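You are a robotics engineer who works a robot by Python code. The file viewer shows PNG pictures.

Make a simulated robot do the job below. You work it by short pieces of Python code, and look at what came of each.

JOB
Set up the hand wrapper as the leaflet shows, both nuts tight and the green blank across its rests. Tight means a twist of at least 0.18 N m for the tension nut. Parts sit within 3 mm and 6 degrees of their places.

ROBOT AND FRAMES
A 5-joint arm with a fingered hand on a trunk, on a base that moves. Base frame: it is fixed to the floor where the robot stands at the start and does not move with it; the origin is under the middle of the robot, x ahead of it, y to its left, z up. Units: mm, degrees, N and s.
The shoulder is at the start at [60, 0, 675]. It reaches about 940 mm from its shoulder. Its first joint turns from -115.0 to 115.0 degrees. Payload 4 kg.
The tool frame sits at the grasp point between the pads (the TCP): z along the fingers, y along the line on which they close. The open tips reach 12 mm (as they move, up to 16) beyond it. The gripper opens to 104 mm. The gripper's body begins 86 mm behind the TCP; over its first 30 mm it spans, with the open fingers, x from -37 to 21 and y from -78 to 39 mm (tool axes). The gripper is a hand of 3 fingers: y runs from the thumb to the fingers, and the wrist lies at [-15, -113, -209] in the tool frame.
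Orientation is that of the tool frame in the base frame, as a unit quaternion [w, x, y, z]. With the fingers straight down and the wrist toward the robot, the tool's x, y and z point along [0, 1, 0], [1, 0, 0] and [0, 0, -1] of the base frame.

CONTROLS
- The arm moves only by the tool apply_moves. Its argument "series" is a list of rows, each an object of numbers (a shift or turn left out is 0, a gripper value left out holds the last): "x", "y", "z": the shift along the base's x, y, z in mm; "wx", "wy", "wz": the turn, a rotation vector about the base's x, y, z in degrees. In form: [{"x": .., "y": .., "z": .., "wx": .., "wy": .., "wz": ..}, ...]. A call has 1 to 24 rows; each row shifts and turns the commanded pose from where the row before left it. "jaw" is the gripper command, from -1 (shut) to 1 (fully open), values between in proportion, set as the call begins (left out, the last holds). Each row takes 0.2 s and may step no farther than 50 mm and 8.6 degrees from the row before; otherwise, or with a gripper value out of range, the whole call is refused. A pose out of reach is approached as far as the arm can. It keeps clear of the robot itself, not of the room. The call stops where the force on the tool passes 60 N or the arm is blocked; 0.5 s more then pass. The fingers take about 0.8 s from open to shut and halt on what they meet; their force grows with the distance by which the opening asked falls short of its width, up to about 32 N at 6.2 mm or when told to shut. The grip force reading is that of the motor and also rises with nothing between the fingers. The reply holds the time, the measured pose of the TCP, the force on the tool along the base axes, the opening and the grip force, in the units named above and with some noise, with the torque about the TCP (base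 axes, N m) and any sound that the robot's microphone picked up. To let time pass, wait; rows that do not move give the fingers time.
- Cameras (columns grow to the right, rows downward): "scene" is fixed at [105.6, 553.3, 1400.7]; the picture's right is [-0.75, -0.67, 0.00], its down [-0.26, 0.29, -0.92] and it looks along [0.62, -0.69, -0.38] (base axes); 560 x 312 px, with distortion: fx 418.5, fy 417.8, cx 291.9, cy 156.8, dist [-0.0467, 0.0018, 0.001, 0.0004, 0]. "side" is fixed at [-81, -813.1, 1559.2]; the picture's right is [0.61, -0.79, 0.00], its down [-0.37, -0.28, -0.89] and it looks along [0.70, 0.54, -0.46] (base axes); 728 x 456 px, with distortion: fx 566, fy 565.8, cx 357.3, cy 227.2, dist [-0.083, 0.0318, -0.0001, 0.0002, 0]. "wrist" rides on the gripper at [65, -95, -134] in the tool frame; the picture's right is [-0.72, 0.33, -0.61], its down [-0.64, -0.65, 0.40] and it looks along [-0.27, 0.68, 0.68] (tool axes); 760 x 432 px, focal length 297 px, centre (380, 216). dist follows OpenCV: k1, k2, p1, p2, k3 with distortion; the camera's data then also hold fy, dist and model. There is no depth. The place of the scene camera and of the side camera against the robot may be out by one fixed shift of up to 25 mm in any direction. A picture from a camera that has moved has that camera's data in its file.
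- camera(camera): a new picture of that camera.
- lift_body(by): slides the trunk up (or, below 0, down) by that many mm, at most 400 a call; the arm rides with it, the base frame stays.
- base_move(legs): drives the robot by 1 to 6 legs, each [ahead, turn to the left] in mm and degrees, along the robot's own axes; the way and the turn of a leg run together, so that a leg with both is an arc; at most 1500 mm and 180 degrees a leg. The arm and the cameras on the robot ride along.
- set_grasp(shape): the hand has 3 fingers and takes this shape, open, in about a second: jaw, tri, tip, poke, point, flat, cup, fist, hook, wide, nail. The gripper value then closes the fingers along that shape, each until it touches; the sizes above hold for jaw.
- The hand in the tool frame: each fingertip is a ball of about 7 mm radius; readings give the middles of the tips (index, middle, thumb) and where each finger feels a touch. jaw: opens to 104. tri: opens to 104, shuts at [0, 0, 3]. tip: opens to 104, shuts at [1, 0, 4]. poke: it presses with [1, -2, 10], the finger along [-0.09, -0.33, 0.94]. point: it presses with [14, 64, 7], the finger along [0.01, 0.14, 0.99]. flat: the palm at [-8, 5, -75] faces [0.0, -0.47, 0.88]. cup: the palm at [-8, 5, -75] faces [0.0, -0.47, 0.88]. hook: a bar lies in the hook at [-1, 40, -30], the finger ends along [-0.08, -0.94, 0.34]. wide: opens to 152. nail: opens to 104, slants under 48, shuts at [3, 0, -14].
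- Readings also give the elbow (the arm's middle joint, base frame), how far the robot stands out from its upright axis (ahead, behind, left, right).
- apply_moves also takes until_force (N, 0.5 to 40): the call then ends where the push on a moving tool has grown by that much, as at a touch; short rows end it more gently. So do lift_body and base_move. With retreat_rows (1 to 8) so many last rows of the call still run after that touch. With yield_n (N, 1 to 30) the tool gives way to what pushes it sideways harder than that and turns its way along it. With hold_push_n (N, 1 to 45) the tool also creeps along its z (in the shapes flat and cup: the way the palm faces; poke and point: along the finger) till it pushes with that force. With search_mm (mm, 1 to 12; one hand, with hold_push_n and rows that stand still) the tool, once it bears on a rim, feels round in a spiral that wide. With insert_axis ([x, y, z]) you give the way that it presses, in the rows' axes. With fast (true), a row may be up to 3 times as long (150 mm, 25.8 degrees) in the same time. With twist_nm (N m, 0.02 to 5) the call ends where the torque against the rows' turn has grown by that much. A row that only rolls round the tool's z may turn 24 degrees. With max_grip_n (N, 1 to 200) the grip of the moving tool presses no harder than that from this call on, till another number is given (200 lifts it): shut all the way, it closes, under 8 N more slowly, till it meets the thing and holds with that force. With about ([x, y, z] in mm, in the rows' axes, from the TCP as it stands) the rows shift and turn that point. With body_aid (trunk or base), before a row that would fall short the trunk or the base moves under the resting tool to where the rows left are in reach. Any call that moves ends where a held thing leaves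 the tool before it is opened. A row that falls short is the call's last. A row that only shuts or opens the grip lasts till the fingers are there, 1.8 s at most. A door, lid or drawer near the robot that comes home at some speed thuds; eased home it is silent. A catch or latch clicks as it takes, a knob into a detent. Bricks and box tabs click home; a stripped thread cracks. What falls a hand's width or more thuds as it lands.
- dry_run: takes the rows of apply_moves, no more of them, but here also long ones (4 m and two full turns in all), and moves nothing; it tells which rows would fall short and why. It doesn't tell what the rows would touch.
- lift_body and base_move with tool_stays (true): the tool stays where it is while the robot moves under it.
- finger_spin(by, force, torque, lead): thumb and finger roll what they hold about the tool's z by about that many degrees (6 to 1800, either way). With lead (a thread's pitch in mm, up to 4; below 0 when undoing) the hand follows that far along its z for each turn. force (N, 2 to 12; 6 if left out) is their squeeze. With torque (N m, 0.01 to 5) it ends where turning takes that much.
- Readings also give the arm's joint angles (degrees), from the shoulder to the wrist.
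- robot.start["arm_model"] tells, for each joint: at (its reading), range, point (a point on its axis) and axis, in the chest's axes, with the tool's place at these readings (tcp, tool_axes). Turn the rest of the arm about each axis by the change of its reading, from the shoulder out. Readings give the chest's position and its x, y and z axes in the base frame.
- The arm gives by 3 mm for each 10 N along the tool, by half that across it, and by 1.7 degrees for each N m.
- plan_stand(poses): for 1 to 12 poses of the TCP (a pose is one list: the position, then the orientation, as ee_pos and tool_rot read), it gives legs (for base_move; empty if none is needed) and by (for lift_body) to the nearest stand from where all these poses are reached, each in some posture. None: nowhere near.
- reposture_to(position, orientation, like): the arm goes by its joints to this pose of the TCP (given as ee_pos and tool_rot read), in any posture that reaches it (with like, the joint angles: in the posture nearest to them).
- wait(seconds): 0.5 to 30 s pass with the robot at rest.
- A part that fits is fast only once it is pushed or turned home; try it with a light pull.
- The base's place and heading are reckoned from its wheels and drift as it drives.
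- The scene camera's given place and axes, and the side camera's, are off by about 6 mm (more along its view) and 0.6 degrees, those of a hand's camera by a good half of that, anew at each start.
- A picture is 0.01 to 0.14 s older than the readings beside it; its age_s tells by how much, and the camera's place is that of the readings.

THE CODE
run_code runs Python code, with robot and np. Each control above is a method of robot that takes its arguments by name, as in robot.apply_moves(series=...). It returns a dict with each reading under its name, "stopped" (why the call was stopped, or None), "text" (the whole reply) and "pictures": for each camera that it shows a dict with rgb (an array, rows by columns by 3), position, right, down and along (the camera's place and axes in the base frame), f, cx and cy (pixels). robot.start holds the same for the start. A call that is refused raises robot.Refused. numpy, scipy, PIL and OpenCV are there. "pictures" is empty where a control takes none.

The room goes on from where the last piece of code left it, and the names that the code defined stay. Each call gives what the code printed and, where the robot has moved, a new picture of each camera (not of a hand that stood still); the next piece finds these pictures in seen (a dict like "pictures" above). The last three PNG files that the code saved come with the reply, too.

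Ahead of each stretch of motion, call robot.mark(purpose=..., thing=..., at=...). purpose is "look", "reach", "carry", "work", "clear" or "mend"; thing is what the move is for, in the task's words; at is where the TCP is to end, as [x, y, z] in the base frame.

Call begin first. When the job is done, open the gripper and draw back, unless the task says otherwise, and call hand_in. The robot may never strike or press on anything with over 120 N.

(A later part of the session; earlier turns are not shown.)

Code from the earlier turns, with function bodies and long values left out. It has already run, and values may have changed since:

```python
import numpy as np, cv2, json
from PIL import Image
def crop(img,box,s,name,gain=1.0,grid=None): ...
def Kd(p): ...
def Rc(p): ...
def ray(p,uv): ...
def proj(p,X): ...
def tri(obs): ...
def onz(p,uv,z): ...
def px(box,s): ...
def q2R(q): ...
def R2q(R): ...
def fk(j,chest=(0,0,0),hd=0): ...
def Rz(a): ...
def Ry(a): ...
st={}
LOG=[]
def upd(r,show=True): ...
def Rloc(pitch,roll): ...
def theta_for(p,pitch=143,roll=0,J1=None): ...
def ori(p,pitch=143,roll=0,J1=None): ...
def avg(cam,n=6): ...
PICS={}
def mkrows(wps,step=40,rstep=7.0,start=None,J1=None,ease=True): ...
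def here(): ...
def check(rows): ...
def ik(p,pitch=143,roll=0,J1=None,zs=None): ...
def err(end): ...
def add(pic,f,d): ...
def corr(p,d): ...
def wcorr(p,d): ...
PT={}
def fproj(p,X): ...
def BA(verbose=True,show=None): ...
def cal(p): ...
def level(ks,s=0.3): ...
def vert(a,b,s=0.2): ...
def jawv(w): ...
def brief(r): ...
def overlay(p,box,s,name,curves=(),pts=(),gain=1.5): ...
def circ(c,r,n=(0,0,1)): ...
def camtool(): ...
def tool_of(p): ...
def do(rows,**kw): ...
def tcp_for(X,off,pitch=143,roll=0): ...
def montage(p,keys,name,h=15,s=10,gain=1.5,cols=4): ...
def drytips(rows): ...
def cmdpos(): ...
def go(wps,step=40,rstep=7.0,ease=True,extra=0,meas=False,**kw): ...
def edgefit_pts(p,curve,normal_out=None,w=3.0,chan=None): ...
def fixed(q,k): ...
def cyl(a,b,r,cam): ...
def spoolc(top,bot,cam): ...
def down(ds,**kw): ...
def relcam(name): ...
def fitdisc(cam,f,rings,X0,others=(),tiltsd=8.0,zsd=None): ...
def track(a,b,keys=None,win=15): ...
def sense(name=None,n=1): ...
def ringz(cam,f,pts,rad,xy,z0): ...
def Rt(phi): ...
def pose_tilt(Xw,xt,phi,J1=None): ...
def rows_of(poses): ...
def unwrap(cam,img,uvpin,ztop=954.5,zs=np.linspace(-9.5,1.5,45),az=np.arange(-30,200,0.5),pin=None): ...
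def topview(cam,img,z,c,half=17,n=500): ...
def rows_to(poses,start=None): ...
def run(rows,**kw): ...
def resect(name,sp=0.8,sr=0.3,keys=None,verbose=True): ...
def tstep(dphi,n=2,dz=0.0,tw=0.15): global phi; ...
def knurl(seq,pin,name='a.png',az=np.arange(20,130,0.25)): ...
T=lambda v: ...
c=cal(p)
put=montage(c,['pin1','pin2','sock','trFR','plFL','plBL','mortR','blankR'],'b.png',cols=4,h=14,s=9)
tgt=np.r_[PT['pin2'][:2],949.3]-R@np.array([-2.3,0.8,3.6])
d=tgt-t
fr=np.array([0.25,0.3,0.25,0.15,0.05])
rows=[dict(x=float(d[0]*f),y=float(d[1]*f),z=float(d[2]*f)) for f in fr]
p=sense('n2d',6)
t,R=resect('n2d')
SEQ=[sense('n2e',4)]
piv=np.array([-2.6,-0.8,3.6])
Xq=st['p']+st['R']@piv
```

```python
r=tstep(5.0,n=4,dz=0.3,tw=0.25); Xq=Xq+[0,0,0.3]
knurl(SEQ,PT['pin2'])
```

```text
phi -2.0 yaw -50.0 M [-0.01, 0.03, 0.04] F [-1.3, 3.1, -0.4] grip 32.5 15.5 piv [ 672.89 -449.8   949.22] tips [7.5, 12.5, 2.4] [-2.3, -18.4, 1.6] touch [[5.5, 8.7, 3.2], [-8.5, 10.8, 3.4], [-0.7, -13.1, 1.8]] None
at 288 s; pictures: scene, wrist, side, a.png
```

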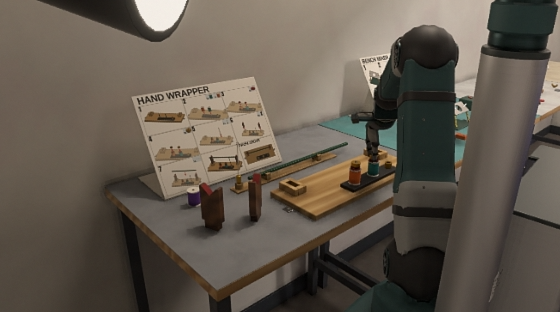

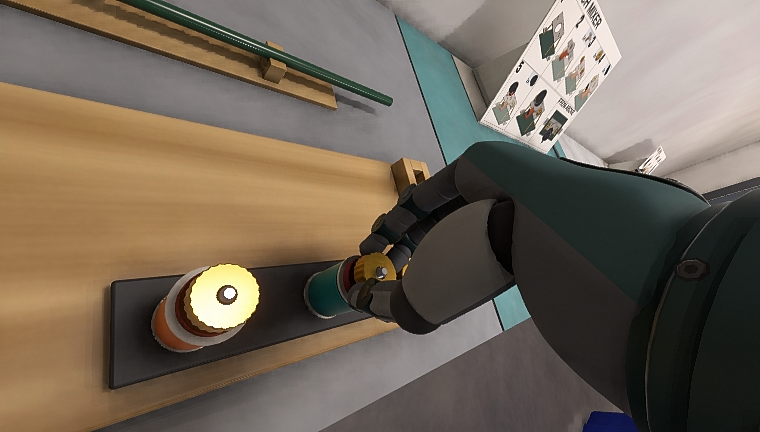

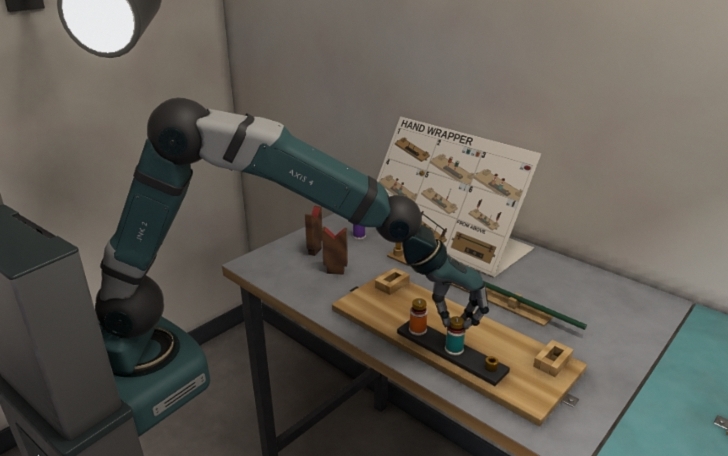

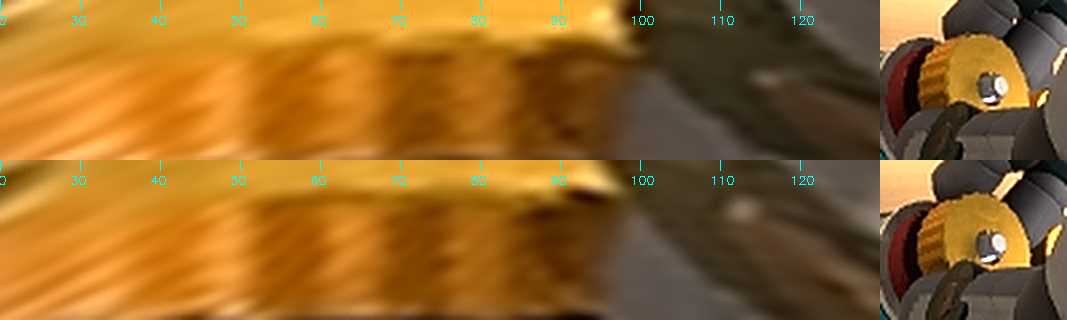

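```python
print(r['fingertips'])
r=tstep(3.5,n=3,dz=0.0,tw=0.2); print(r['fingertips'])
knurl(SEQ,PT['pin2'])
```

```text
[[7.5, 12.5, 2.4], [-10.6, 14.0, 3.4], [-2.3, -18.4, 1.6]]
phi 1.5 yaw -54.9 M [-0.02, 0.03, 0.15] F [-0.1, 1.2, -0.4] grip 31.8 14.6 piv [ 673.02 -449.46  948.95] tips [5.1, 11.9, 4.7] [-2.3, -18.4, 1.6] touch [[4.1, 8.9, 3.7], [-8.9, 11.2, 3.6], [-2.8, -13.6, 2.1]] None
[[5.1, 11.9, 4.7], [-11.2, 15.6, 3.1], [-2.3, -18.4, 1.6]]
at 289 s; pictures: scene, wrist, side, a.png
```

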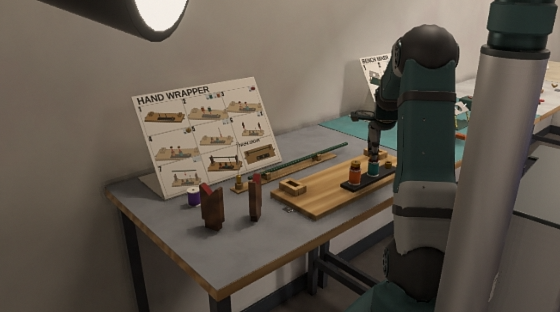

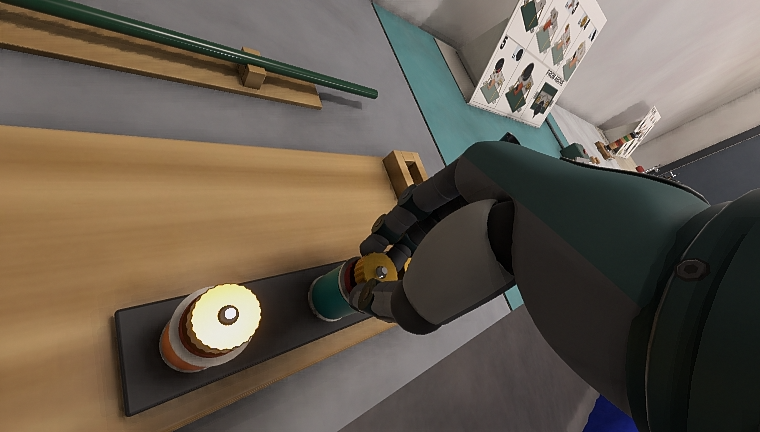

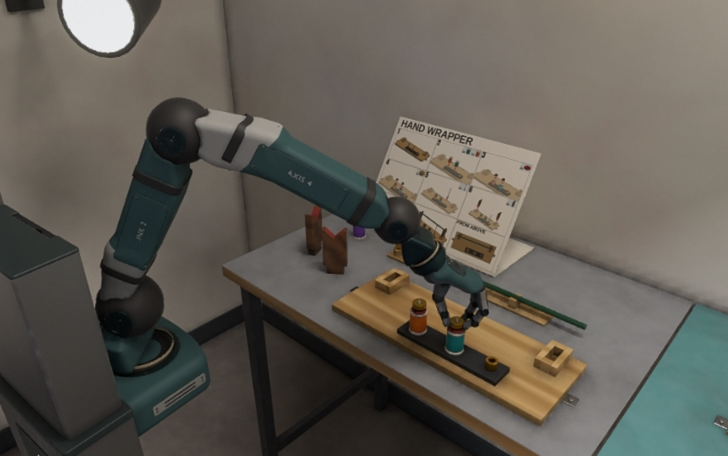

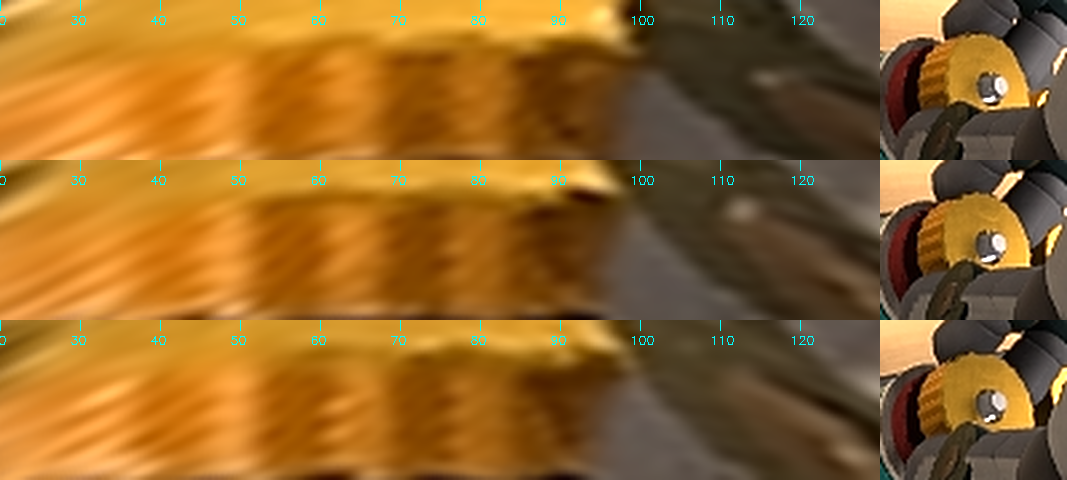

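```python
r=tstep(3.5,n=3,dz=0.0,tw=0.15); print(r['fingertips'])
knurl(SEQ,PT['pin2'])
```

```text
phi 5.0 yaw -59.9 M [-0.02, 0.02, 0.2] F [0.8, 2.7, 0.6] grip 31.9 14.5 piv [ 672.93 -449.99  948.99] tips [5.1, 11.9, 4.7] [-2.3, -18.4, 1.6] touch [[4.5, 8.6, 3.7], [-8.8, 11.7, 2.7], [-2.0, -13.8, 1.9]] None
[[5.1, 11.9, 4.7], [-11.2, 15.6, 3.1], [-2.3, -18.4, 1.6]]
at 290 s; pictures: scene, wrist, side, a.png
```

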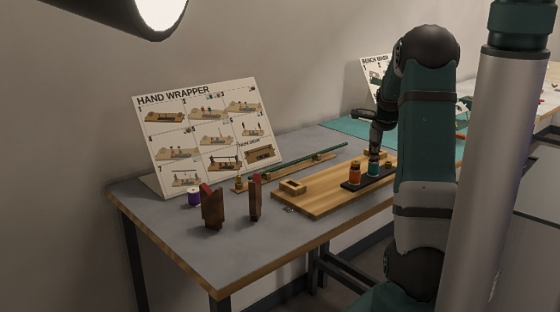

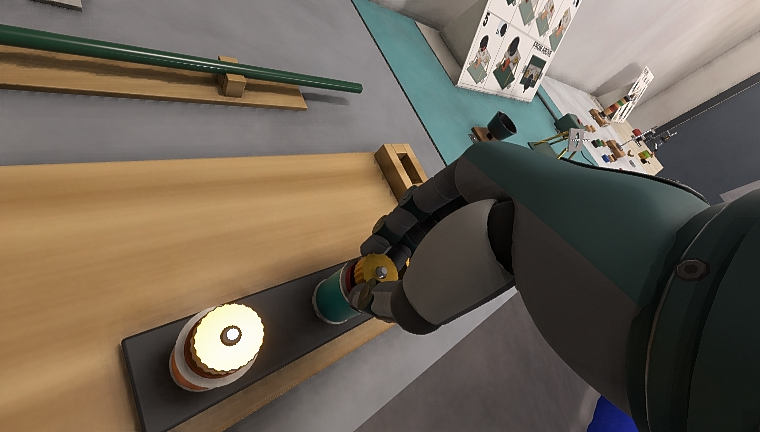

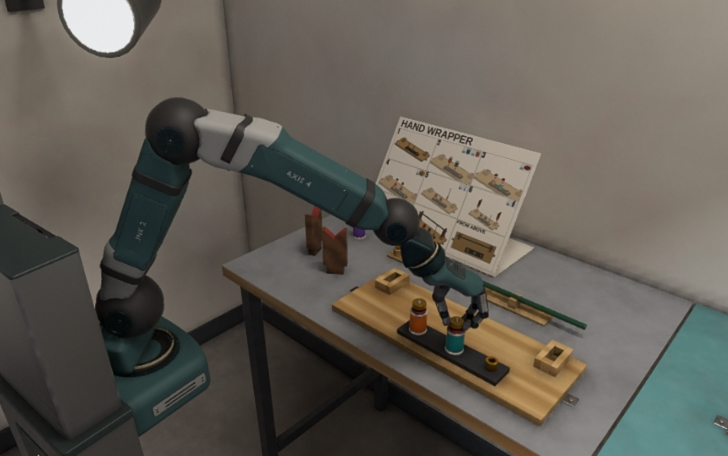

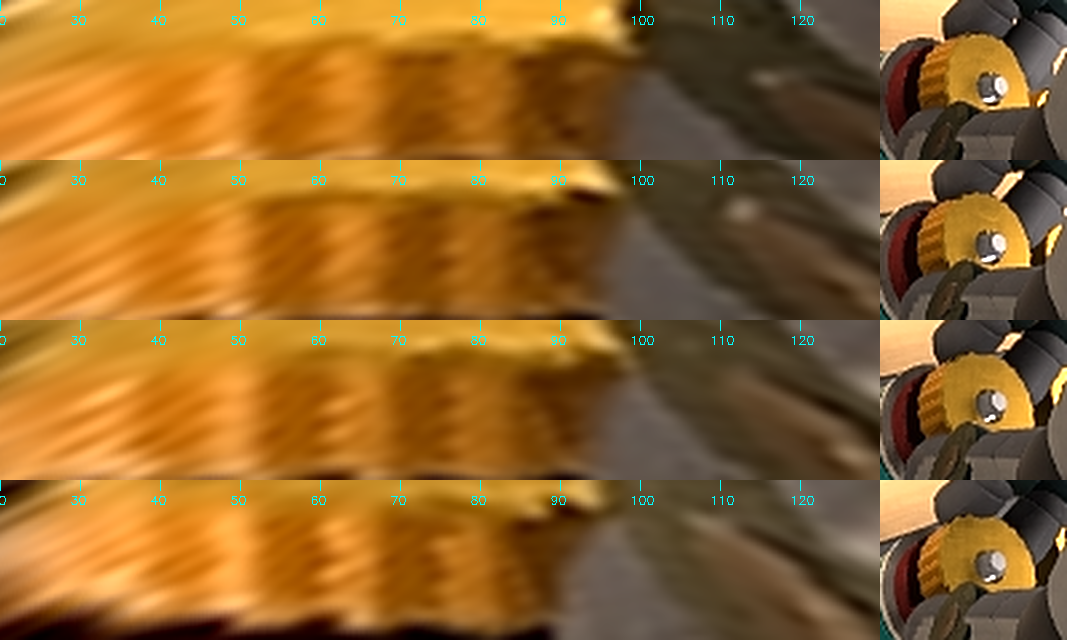

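```python
r=tstep(4.0,n=3,dz=0.0,tw=0.12); print(r['fingertips'])
r=robot.wait(seconds=0.5); upd(r,False); brief(r)
knurl(SEQ[-3:],PT['pin2'])
```

```text
phi 9.0 yaw -65.4 M [0.04, -0.02, 0.07] F [10.6, -5.9, -0.4] grip 32.1 11.9 piv [ 677.13 -454.04  949.1 ] tips [5.2, 7.0, 1.9] [12.0, 4.0, -5.2] touch [[6.4, 4.7, 2.1], [-9.6, 6.2, 2.0], None] None
[[5.2, 7.0, 1.9], [-12.4, 9.4, 2.1], [12.0, 4.0, -5.2]]
t: 291.5 | ee_pos: [678.9, -453.9, 954.5] | tool_rot: [-0.011, 0.974, 0.211, 0.08] | ft_force: [10.8, -9.9, -0.1] | mean force: [11.3, -9.14, 0.09] | moment: [-0.01, -0.03, 0.05] | grip_width: 6.1 | finger_force: 32.3 | fingertips: [[6.6, 5.9, 3.2], [-10.3, 8.9, 3.1], [11.8, 3.4, -3.4]] | touch: [-, [-9.0, 4.9, 2.6], -] | joint angles: [53.7, 17.1, 0.0, 104.4, 0.0, 19.9, 15.0]
at 291 s; pictures: scene, wrist, side, a.png
```

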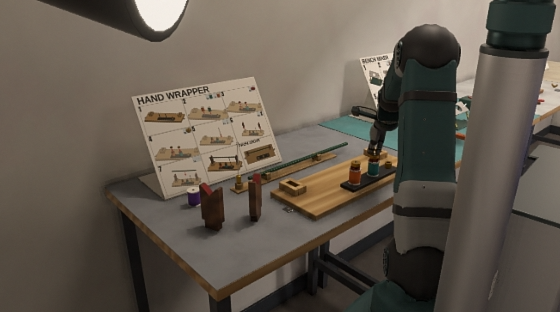

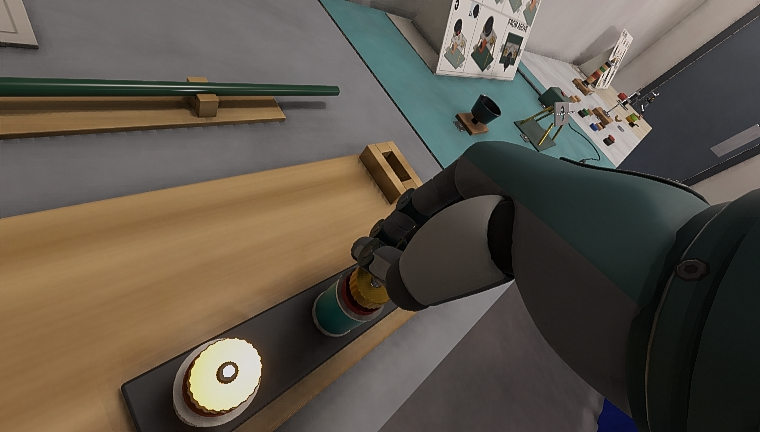

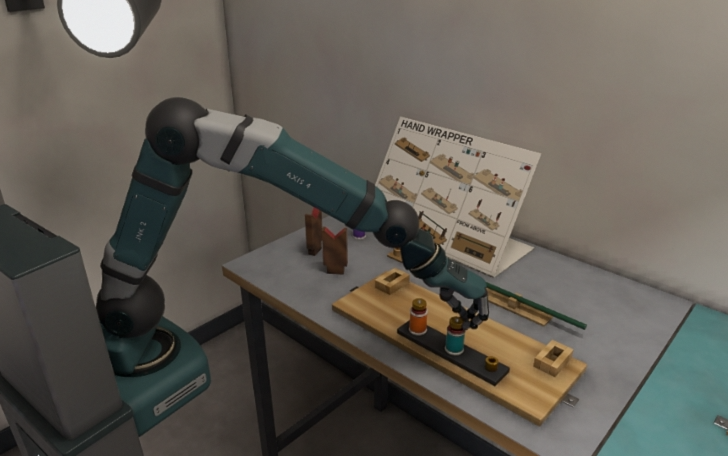

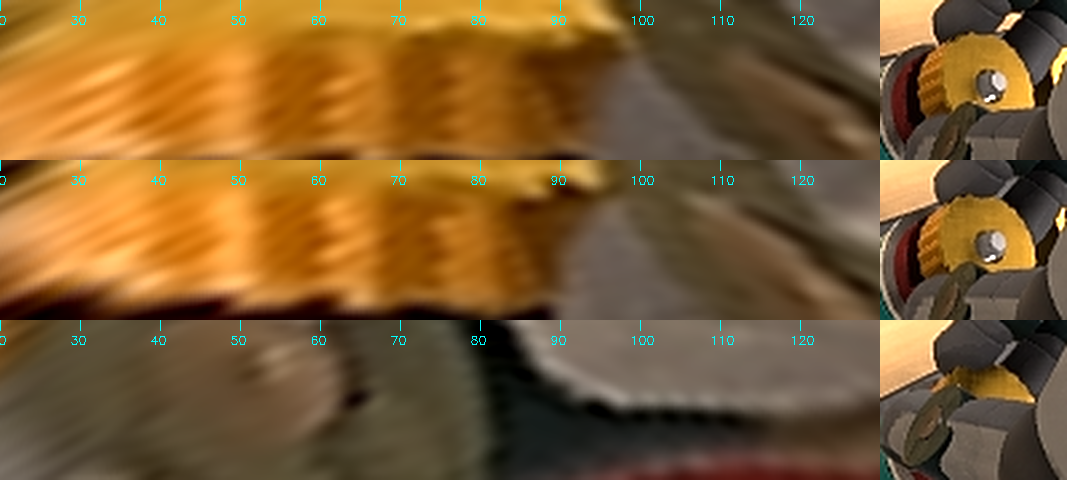

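```python
yv=st['R'][:,1].copy(); yv[2]=0
robot.mark(purpose='mend',thing='tension nut',at=[float(v) for v in st['p']+[0,0,26]])
r=do([dict(x=float(5*yv[0]),y=float(5*yv[1]),z=2.0),dict(x=float(2*yv[0]),y=float(2*yv[1]),z=7.0),dict(z=9.0),dict(z=8.0)],max_grip_n=8)
p=sense('n2f',6)
crop(p['f32'],(260,200,460,350),5,'a.png',gain=1.6)
```

```text
t: 292.8 | ee_pos: [676.9, -457.7, 967.6] | tool_rot: [-0.016, 0.974, 0.212, 0.077] | ft_force: [-0.1, 0.2, -0.8] | moment: [-0.02, 0.03, 0.01] | grip_width: 2.1 | finger_force: 9.1 | fingertips: [[4.4, 5.8, 3.8], [-10.9, 1.1, 2.3], [7.2, 0.4, -1.0]] | joint angles: [53.9, 17.0, 0.0, 102.1, 0.0, 22.8, 14.7] | stopped in row 4: the held thing left the tool; the commanded pose is now the measured one
tcp [ 676.93 -458.    968.45]
at 293 s; pictures: scene, wrist, side, a.png
```

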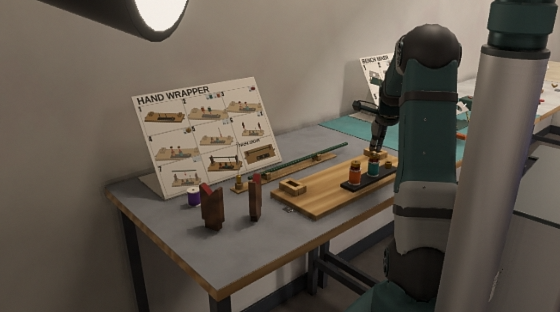

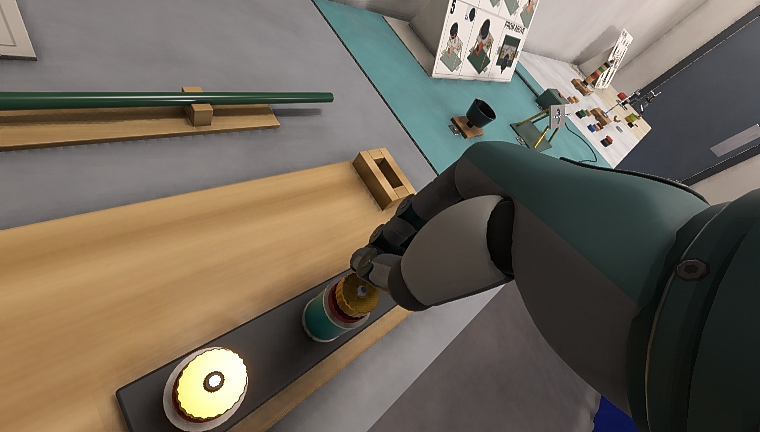

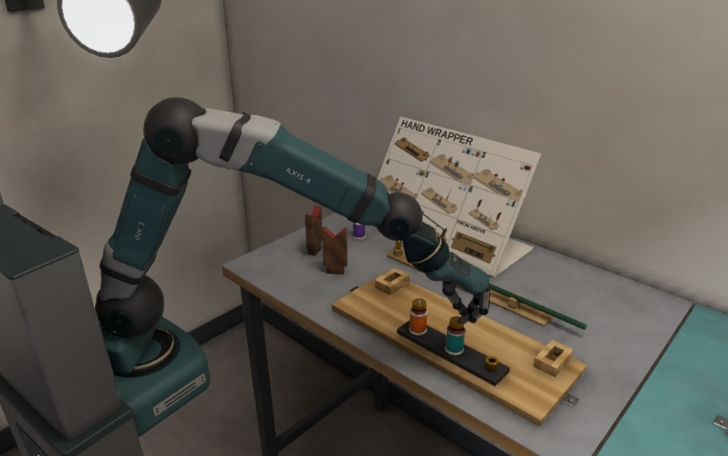

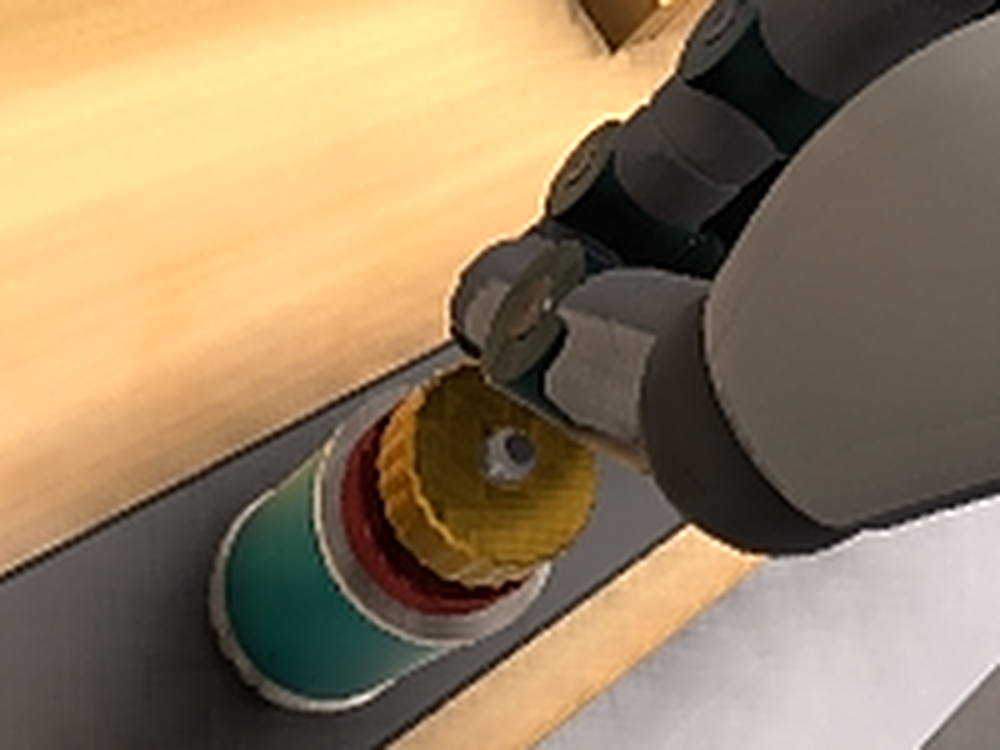

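```python
pivC=np.array([-2.3,0.8,3.6])
X1=np.r_[PT['pin1'][:2],948.6]
cur=st['p']+st['R']@pivC
way=[(cur+[0,1,8],8.0),(cur+[0,12,16],5.0),(cur*0.55+X1*0.45+[0,0,26],1.0),(cur*0.25+X1*0.75+[0,0,28],-3.0),(cur*0.05+X1*0.95+[0,0,27],-6.5),(X1+[0,0,22],-9.0),(X1+[0,0,18],-9.0)]
poses=[pose_tilt(X,pivC,f) for X,f in way]
rows=rows_to(poses,start=(st['p'].copy(),st['R'].copy()))
print(np.round([[v for v in q.values()] for q in rows],1))
robot.mark(purpose='reach',thing='tension nut',at=[float(v) for v in pose_tilt(X1,pivC,-9)[0]])
r=run(rows,jaw=jawv(46),max_grip_n=200)
p=sense('n1a',6); c=cal(p)
put=montage(c,['pin1','pin2','sock','trFR','plFL','plBL','mortR','blankR'],'b.png',cols=4,h=14,s=9)
```

```text
[[ 0.   1.   8.  -0.3  0.9  1.3]
 [ 0.  11.2  7.9 -1.4  2.6  4.8]
 [ 2.5 29.3  2.7 -2.3  3.3  7.7]
 [ 1.6 27.7 -2.9 -2.7  3.   7.8]
 [ 1.  18.5 -4.3 -2.7  2.3  6.4]
 [ 0.2  4.7 -5.9 -2.   1.5  3.9]
 [ 0.   0.  -4.   0.   0.   0. ]]
Traceback (most recent call last):
  File "code99", line 10, in <module>
    r=run(rows,jaw=jawv(46),max_grip_n=200)
  File "code75", line 8, in run
    return do(rows,**kw)
  File "code18", line 23, in do
    r=robot.apply_moves(series=rows,**kw); upd(r,False); brief(r); sense(); print('tcp',st['p']); return r
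Refused: row 3 steps farther than a row can; nothing moved
at 293 s; pictures: scene, wrist, side
```

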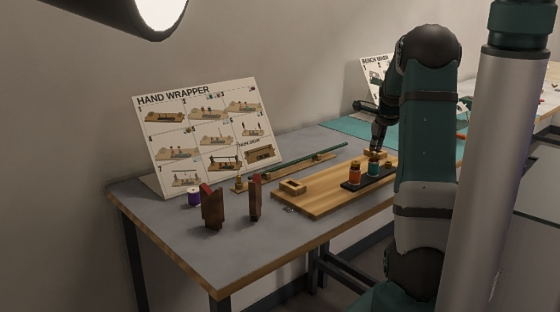

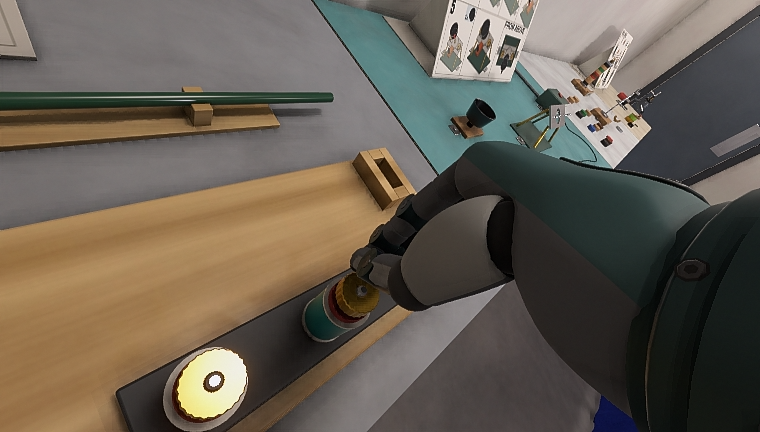

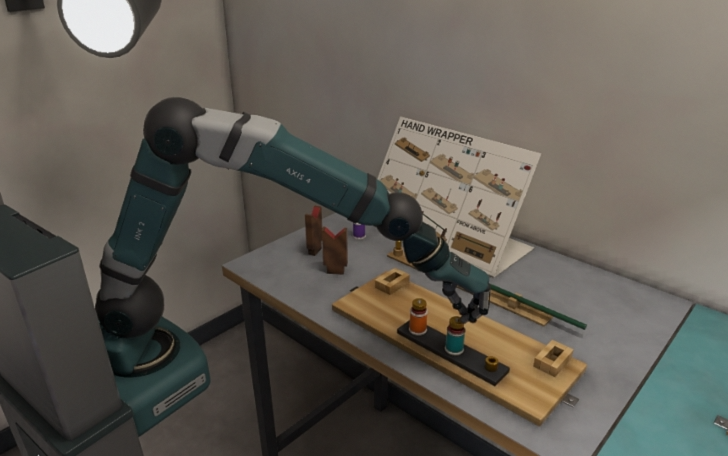

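```python
from scipy.interpolate import PchipInterpolator
def smooth(way,n,posefn,ease=True):
    """way: array of parameter vectors (first = current); returns n poses along a pchip curve"""
    W=np.array(way,float); seg=np.linalg.norm(np.diff(W[:,:3],axis=0),axis=1)+3*np.abs(np.diff(W[:,3:],axis=0)).sum(1)+1e-3
    s=np.r_[0,np.cumsum(seg)]; f=PchipInterpolator(s,W)
    u=np.arange(1,n+1)/n
    if ease: u=0.5*u+0.5*(3*u**2-2*u**3)
    return [posefn(f(v*s[-1])) for v in u]
def rowok(rows):
    a=max(np.linalg.norm([q.get(k,0) for k in 'xyz']) for q in rows); b=max(np.linalg.norm([q.get(k,0) for k in ('wx','wy','wz')]) for q in rows)
    print('n',len(rows),'max step %.1f mm %.1f deg'%(a,b)); return a<50 and b<8.5
W=[np.r_[cur,9.0]]+[np.r_[X,f] for X,f in way]
poses=smooth(W,9,lambda v:pose_tilt(v[:3],pivC,v[3]))
rows=rows_to(poses,start=(st['p'].copy(),st['R'].copy()))
if rowok(rows):
    r=run(rows,jaw=jawv(46),max_grip_n=200)
    p=sense('n1a',6); c=cal(p)
    put=montage(c,['pin1','pin2','sock','trFR','plFL','plBL','mortR','blankR'],'b.png',cols=4,h=14,s=9)
```

```text
n 9 max step 16.4 mm 5.1 deg
t: 295.1 | ee_pos: [683.4, -364.3, 970.8] | tool_rot: [0.036, 0.88, 0.469, -0.068] | ft_force: [1.0, 0.2, 0.3] | moment: [-0.02, 0.0, 0.0] | grip_width: 43.7 | finger_force: 0.1 | fingertips: [[6.1, 29.9, 4.0], [-10.9, 29.3, 3.2], [0.3, -30.5, 3.1]] | joint angles: [45.4, 7.5, 0.0, 113.6, 0.0, 21.0, -14.5]
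tcp [ 683.59 -365.61  970.85]
at 295 s; pictures: scene, wrist, side, b.png
```

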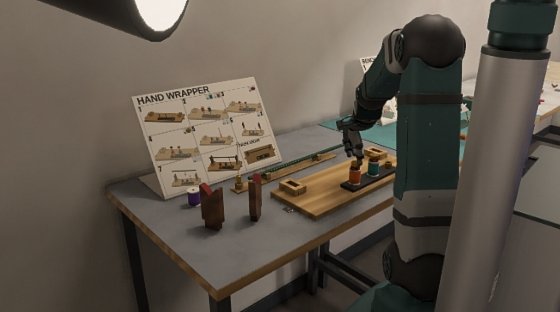

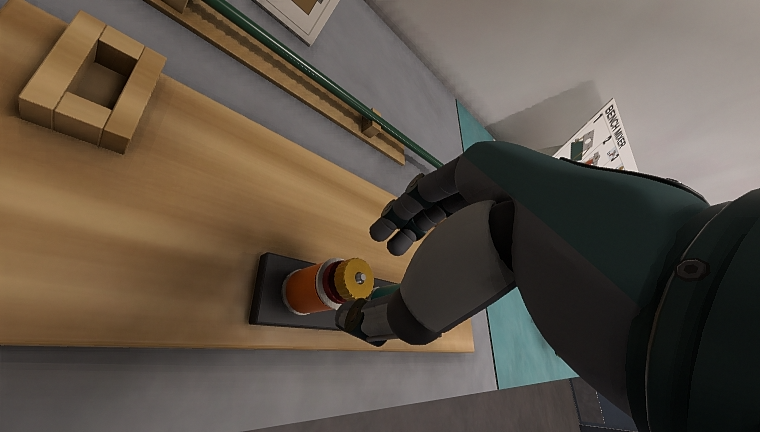

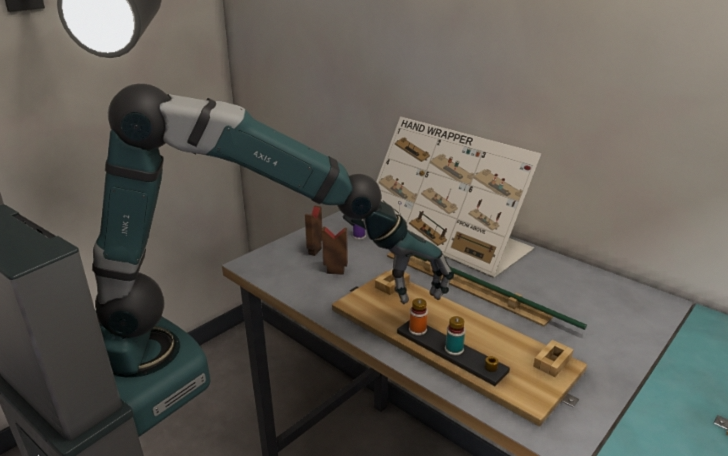

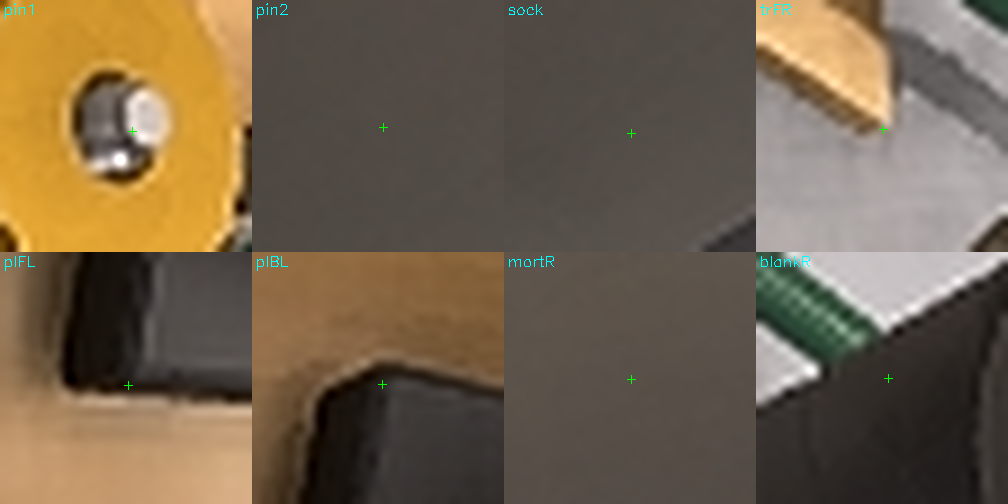

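```python
put('n1a',pin1=(146,117),trFR=(893,122))
t,R=resect('n1a')
tgt=X1-R@pivC; d=tgt-t; print(d)
rows=[dict(x=float(d[0]*f),y=float(d[1]*f),z=float(d[2]*g)) for f,g in zip([0.5,0.4,0.1,0],[0.3,0.35,0.25,0.1])]
r=run(rows,until_force=4)
p=sense('n1b',6); track('n1a','n1b',keys=['pin1','trFR']); t,R=resect('n1b'); e=R.T@(X1-t); print('nut in cam-tool',e)
if np.abs(e-pivC).max()<1.3 and r['stopped'] is None:
    robot.mark(purpose='work',thing='tension nut',at=[float(v) for v in st['p']])
    r=do([dict(x=0.0)],jaw=-1,max_grip_n=200)
    SEQ=[sense('n1c',4)]
    phi=-9.0; piv=np.array([-2.6,-0.8,3.6]); Xq=st['p']+st['R']@piv; print(Xq)
```

```text
n1a corr [-0.56  0.31 -0.29  0.15  0.1  -0.04] tcp true [ 682.74 -364.99  970.17] true-read [-0.85  0.61 -0.68] maxres 0.1
[ -0.43  -0.54 -18.36]
t: 296.3 | ee_pos: [682.6, -365.7, 951.7] | tool_rot: [0.035, 0.88, 0.468, -0.067] | ft_force: [0.6, 0.0, -0.1] | moment: [0.03, 0.02, -0.02] | grip_width: 43.7 | finger_force: 0.0 | fingertips: [[6.1, 29.9, 4.0], [-10.9, 29.3, 3.2], [0.3, -30.5, 3.1]] | joint angles: [45.5, 8.9, 0.0, 115.0, 0.0, 18.2, -14.5]
tcp [ 682.19 -365.74  951.9 ]
pin1 [-1.61  1.6 ] 1 7.4
trFR [-0.86  0.8 ] 1 4.1
n1b corr [ 0.   -0.09  0.07  0.01  0.04  0.03] tcp true [ 682.17 -365.79  951.92] true-read [-0.02 -0.05  0.02] maxres 0.0
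nut in cam-tool [-2.    0.77  3.66]
t: 297.8 | ee_pos: [684.5, -366.6, 951.6] | tool_rot: [0.036, 0.88, 0.468, -0.067] | ft_force: [1.6, 0.0, -0.7] | mean force: [0.59, -0.3, 0.44] | moment: [0.02, 0.01, 0.05] | grip_width: 18.1 | finger_force: 31.9 | fingertips: [[6.4, 12.8, 4.1], [-10.7, 13.6, 4.3], [0.8, -21.4, 2.3]] | touch: [[2.3, 10.2, 4.6], [-8.9, 8.7, 4.0], [-0.5, -14.5, 3.4]] | joint angles: [45.4, 8.9, 0.0, 114.9, 0.0, 18.2, -14.5]
tcp [ 683.33 -366.26  952.04]
[ 680.92 -368.4   948.88]
at 298 s; pictures: scene, wrist, side
```

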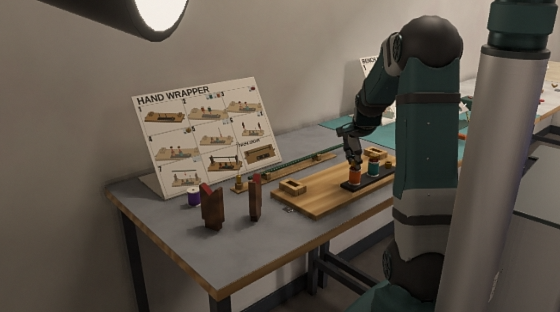

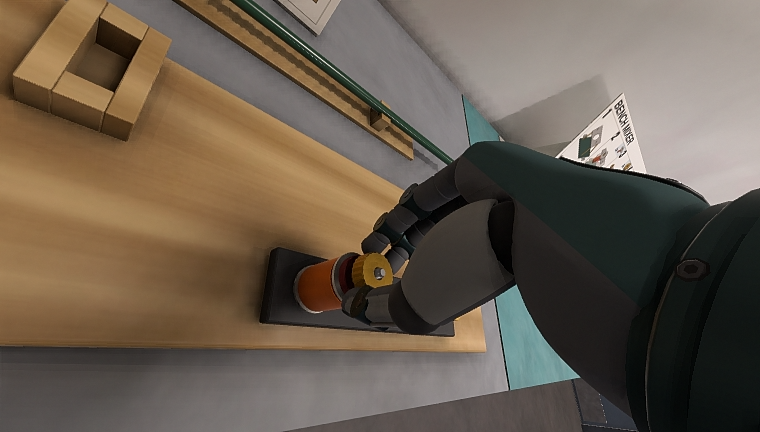

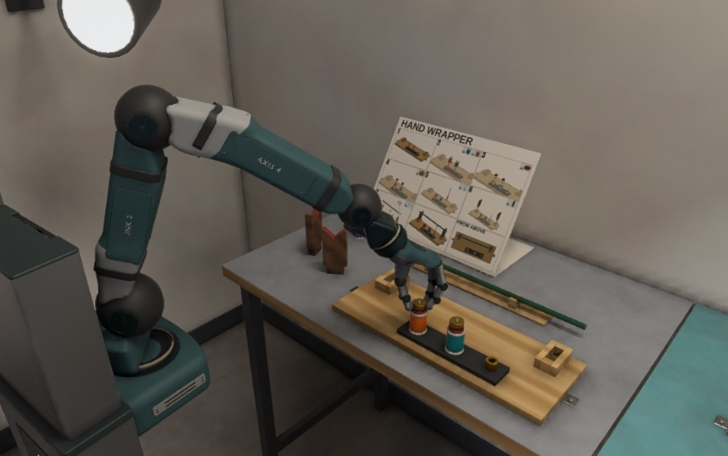

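```python
def mread(n=3):
    M=[]
    for i in range(n):
        r=robot.wait(seconds=0.5); upd(r,False); M.append(r['moment'][2]); print(r['t'],r['moment'],r.get('mean force'),r['fingertips'],r.get('touch'))
    print('mean Mz',np.mean(M)); return r
r=tstep(9.0,n=4,dz=0.0,tw=0.22); print(r['fingertips'])
r=mread(2)
knurl(SEQ,PT['pin1'])
```

```text
phi 0.0 yaw -46.1 M [-0.07, -0.04, 0.15] F [6.2, 5.3, 1.0] grip 31.8 13.2 piv [ 683.62 -364.53  948.7 ] tips [4.9, 8.7, 2.9] [0.0, -17.4, 2.0] touch [[4.6, 5.8, 2.9], [-10.8, 10.2, 4.1], [0.1, -12.7, 2.5]] None
[[4.9, 8.7, 2.9], [-12.9, 14.4, 4.4], [0.0, -17.4, 2.0]]
299.5 [-0.05, -0.05, 0.16] [7.82, 5.42, 0.07] [[4.9, 8.7, 2.9], [-12.9, 14.4, 4.4], [0.0, -17.4, 2.0]] [[4.1, 6.4, 3.4], [-10.9, 10.4, 3.6], [-1.1, -13.3, 2.0]]
300.0 [-0.04, -0.04, 0.11] [7.72, 6.01, 0.45] [[4.9, 8.7, 2.9], [-11.3, 14.4, 4.0], [0.0, -17.4, 2.0]] [[3.8, 6.4, 3.1], [-10.3, 9.8, 3.8], [-1.5, -13.0, 2.1]]
mean Mz 0.135
at 300 s; pictures: scene, wrist, side, a.png
```

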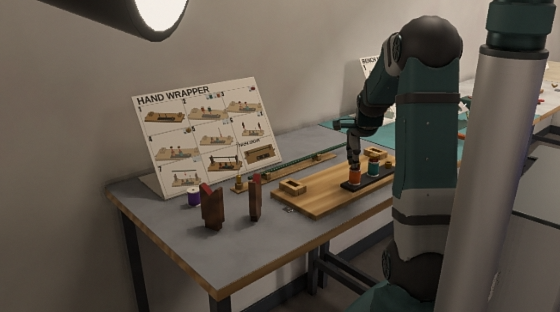

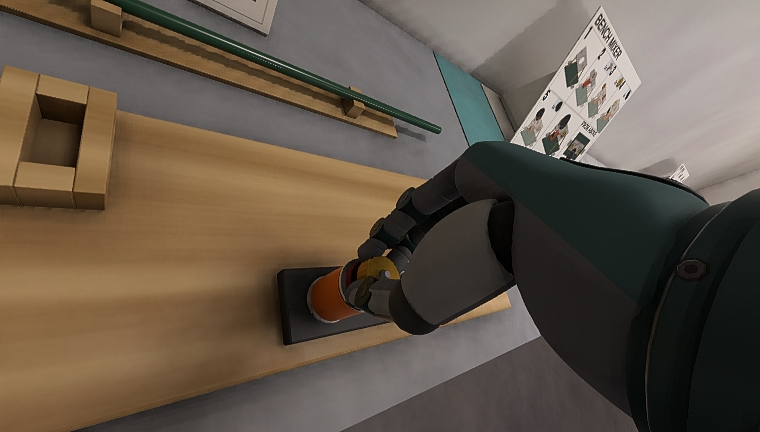

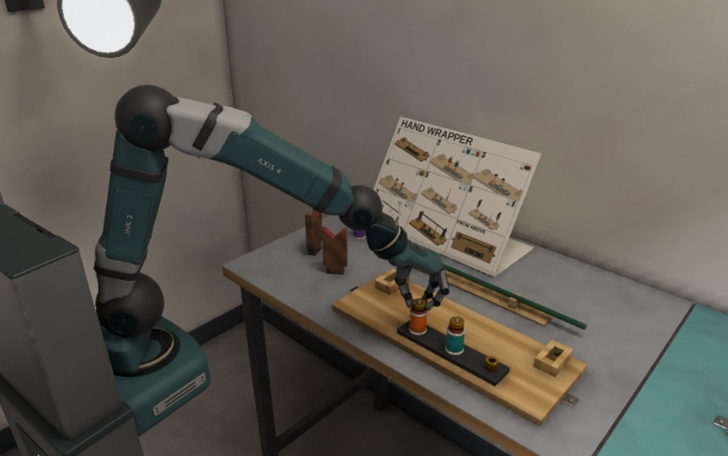

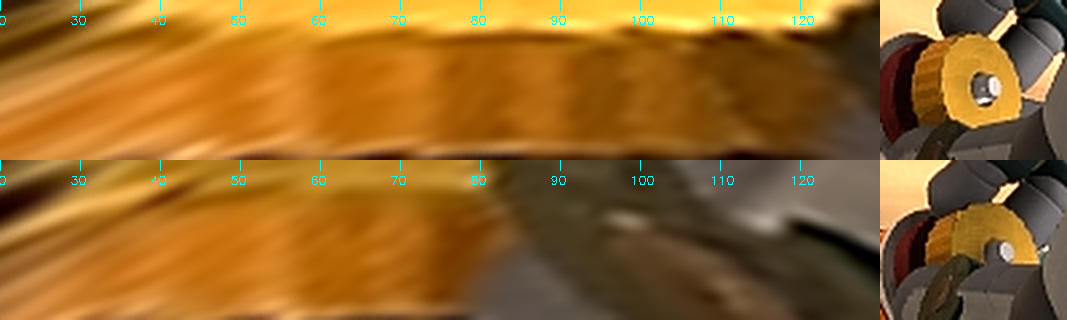

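```python
ks=['n2e','T1','T2','T3']
print([ (k,PICS[k]['tcp']) for k in ['n2e','T1','T2','T3','T4','n1c']])
```

```text
[('n2e', array([ 675.5 , -448.29,  951.95])), ('T1', array([ 686.05, -363.29,  952.3 ])), ('T2', array([ 675.53, -448.66,  952.62])), ('T3', array([ 675.3 , -449.53,  952.8 ])), ('T4', array([ 679.27, -453.9 ,  953.07])), ('n1c', array([ 683.33, -366.26,  952.04]))]
at 300 s; pictures: none, as the robot has not moved
```

```python
ims=[]
for k in ['n2e','T2','T3','n1c','T1','n2d']:
    q=PICS[k]; c_=cv2.resize(q['f32'][210:340,330:430],None,fx=4.4,fy=4.4,interpolation=cv2.INTER_LANCZOS4)
    c_=np.clip(255*(np.clip(c_,0,255)*2/255)**0.75,0,255).astype(np.uint8).copy()
    for g in range(0,440,44): cv2.line(c_,(g,0),(g,572),(0,255,0),1) if g%88==0 else None
    for g in range(0,572,88): cv2.line(c_,(0,g),(440,g),(0,255,0),1)
    cv2.putText(c_,k,(5,20),0,0.7,(0,255,255),2); ims.append(c_)
Image.fromarray(np.vstack([np.hstack(ims[:3]),np.hstack(ims[3:])])).save('a.png')
```

```text
at 300 s; pictures: a.png
```

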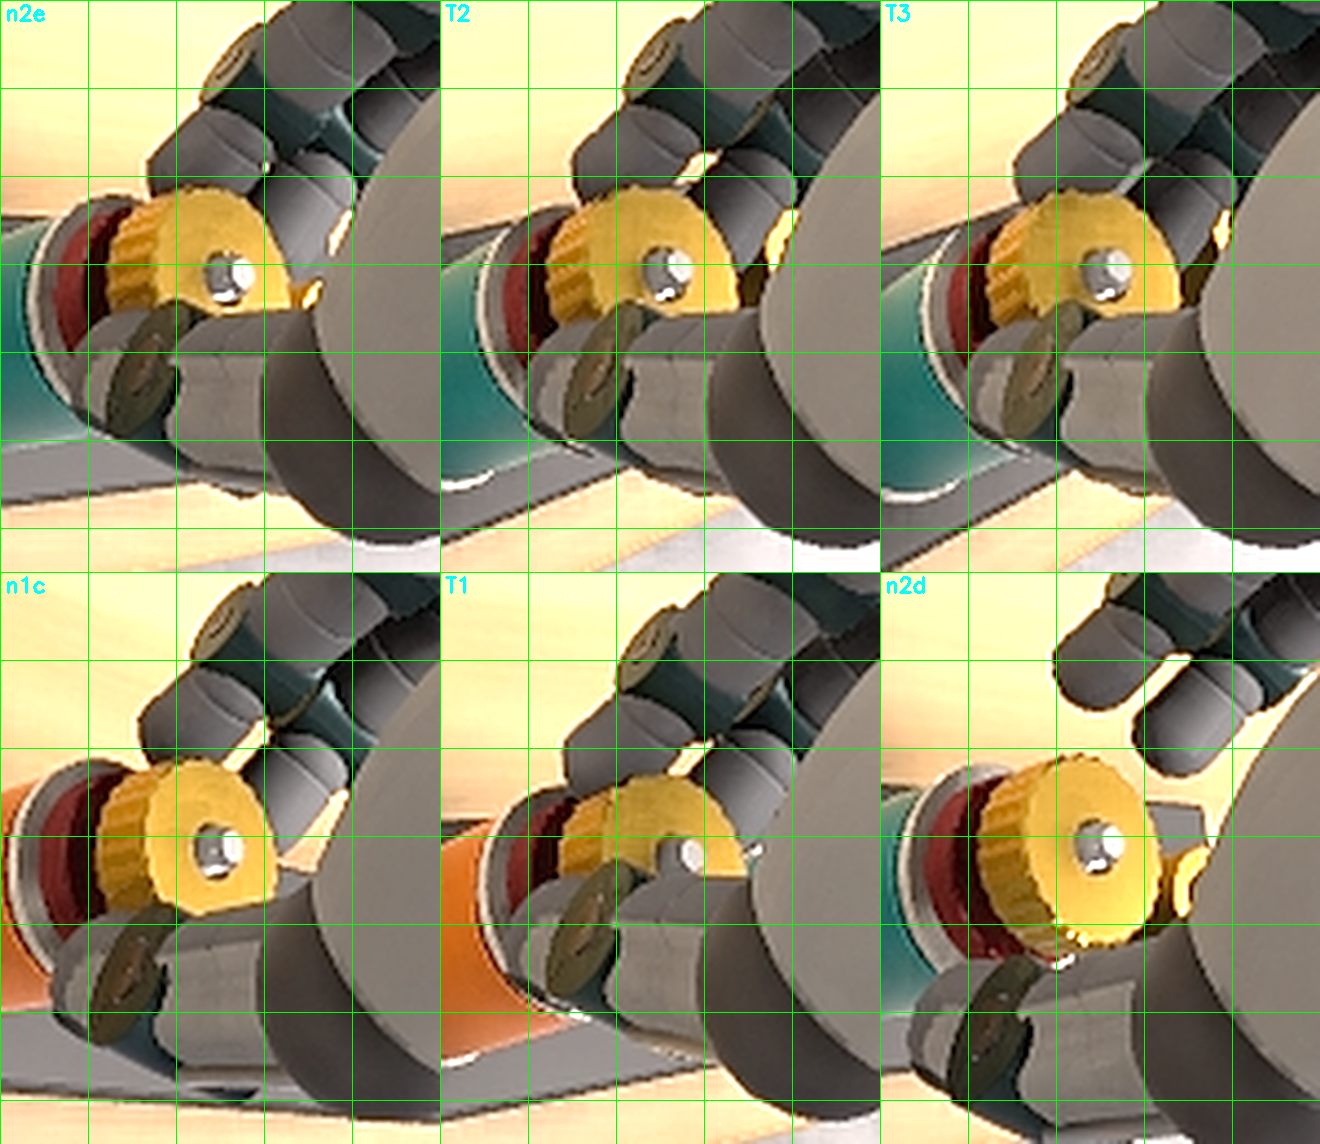

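```python
for t in LOG:
    L=dict(l.split(': ',1) for l in t.split('\n') if ': ' in l)
    if 188<float(L['t'])<208: print(L['t'],L['ee_pos'],L['joint angles'],L['moment'],[l for l in t.split('\n') if 'stopped' in l])
r=mread(3); q=sense('n1d',4)
ims=[]
for k in ['T1','n1d']:
    q=PICS[k]; c_=cv2.resize(q['f32'][210:340,330:430],None,fx=4.4,fy=4.4,interpolation=cv2.INTER_LANCZOS4)
    c_=np.clip(255*(np.clip(c_,0,255)*2/255)**0.75,0,255).astype(np.uint8).copy()
    for g in range(0,440,88): cv2.line(c_,(g,0),(g,572),(0,255,0),1)
    for g in range(0,572,88): cv2.line(c_,(0,g),(440,g),(0,255,0),1)
    cv2.putText(c_,k,(5,20),0,0.7,(0,255,255),2); ims.append(c_)
Image.fromarray(np.hstack(ims)).save('a.png')
```

```text
188.5 [681.3, -367.1, 952.9] [46.8, 8.9, 0.0, 114.7, 0.0, 19.5, -0.1] [0.03, -0.04, -0.01] ['stopped: the wrist has no room to roll']
189.2 [680.9, -367.3, 952.9] [46.8, 8.9, 0.0, 114.8, 0.0, 19.4, -0.1] [-0.03, -0.01, -0.05] []
192.3 [680.8, -367.0, 952.8] [48.0, 7.8, 0.0, 117.5, 0.0, 16.4, 18.9] [0.0, 0.02, 0.18] []
194.9 [684.1, -374.3, 954.3] [48.9, 6.8, 0.0, 121.4, 0.0, 9.0, 33.8] [-0.04, 0.0, 0.01] ['stopped in row 9: the held thing left the tool; the commanded pose is now the measured one']
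195.8 [683.7, -374.0, 954.1] [49.0, 6.7, 0.0, 121.4, 0.0, 9.0, 33.8] [0.02, 0.01, 0.02] []
196.3 [683.7, -373.9, 954.2] [49.0, 6.7, 0.0, 121.4, 0.0, 9.0, 33.8] [-0.03, -0.01, 0.0] []
196.9 [683.7, -374.0, 954.2] [49.0, 6.7, 0.0, 121.4, 0.0, 9.0, 33.8] [-0.02, -0.03, 0.0] []
197.9 [683.9, -372.3, 972.2] [48.9, 5.3, 0.0, 119.9, 0.0, 12.3, 33.7] [0.02, 0.0, -0.04] []
200.5 [680.8, -366.3, 967.6] [45.9, 7.7, 0.0, 113.6, 0.0, 21.1, -11.5] [0.0, -0.02, -0.04] []
201.7 [682.3, -366.9, 954.0] [45.9, 8.9, 0.0, 114.7, 0.0, 18.8, -11.5] [0.0, 0.05, 0.02] []
203.6 [682.6, -366.7, 953.5] [45.9, 9.0, 0.0, 114.7, 0.0, 18.7, -11.5] [0.01, 0.0, 0.03] []
205.0 [682.3, -366.9, 953.5] [46.3, 9.0, 0.0, 114.7, 0.0, 18.9, -6.8] [0.05, -0.03, 0.13] []
205.7 [682.1, -366.9, 953.6] [46.7, 8.9, 0.0, 114.9, 0.0, 19.0, -2.0] [-0.03, -0.02, 0.2] []
206.4 [678.5, -369.0, 954.7] [47.2, 8.7, 0.0, 115.3, 0.0, 18.6, 3.2] [-0.02, -0.02, 0.11] []
300.5 [-0.03, -0.04, 0.08] [8.9, 6.11, -0.18] [[4.9, 8.7, 2.9], [-9.3, 14.0, 4.5], [0.0, -17.4, 2.0]] [[4.8, 6.1, 3.0], [-9.0, 9.9, 4.1], [-1.0, -12.2, 1.1]]
301.0 [-0.04, -0.06, 0.08] [8.36, 7.0, -0.02] [[4.9, 8.7, 2.9], [-9.3, 14.0, 4.5], [0.0, -17.4, 2.0]] [[3.3, 6.1, 2.4], [-9.1, 10.4, 4.6], [-0.4, -13.9, 2.0]]
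301.5 [-0.04, -0.05, 0.06] [8.98, 6.67, -0.05] [[4.9, 8.7, 2.9], [-9.3, 14.0, 4.5], [0.0, -17.4, 2.0]] [[4.1, 4.8, 2.8], [-8.7, 10.3, 4.7], [-1.3, -14.5, 1.8]]
mean Mz 0.07333333333333333
at 302 s; pictures: scene, wrist, side, a.png
```

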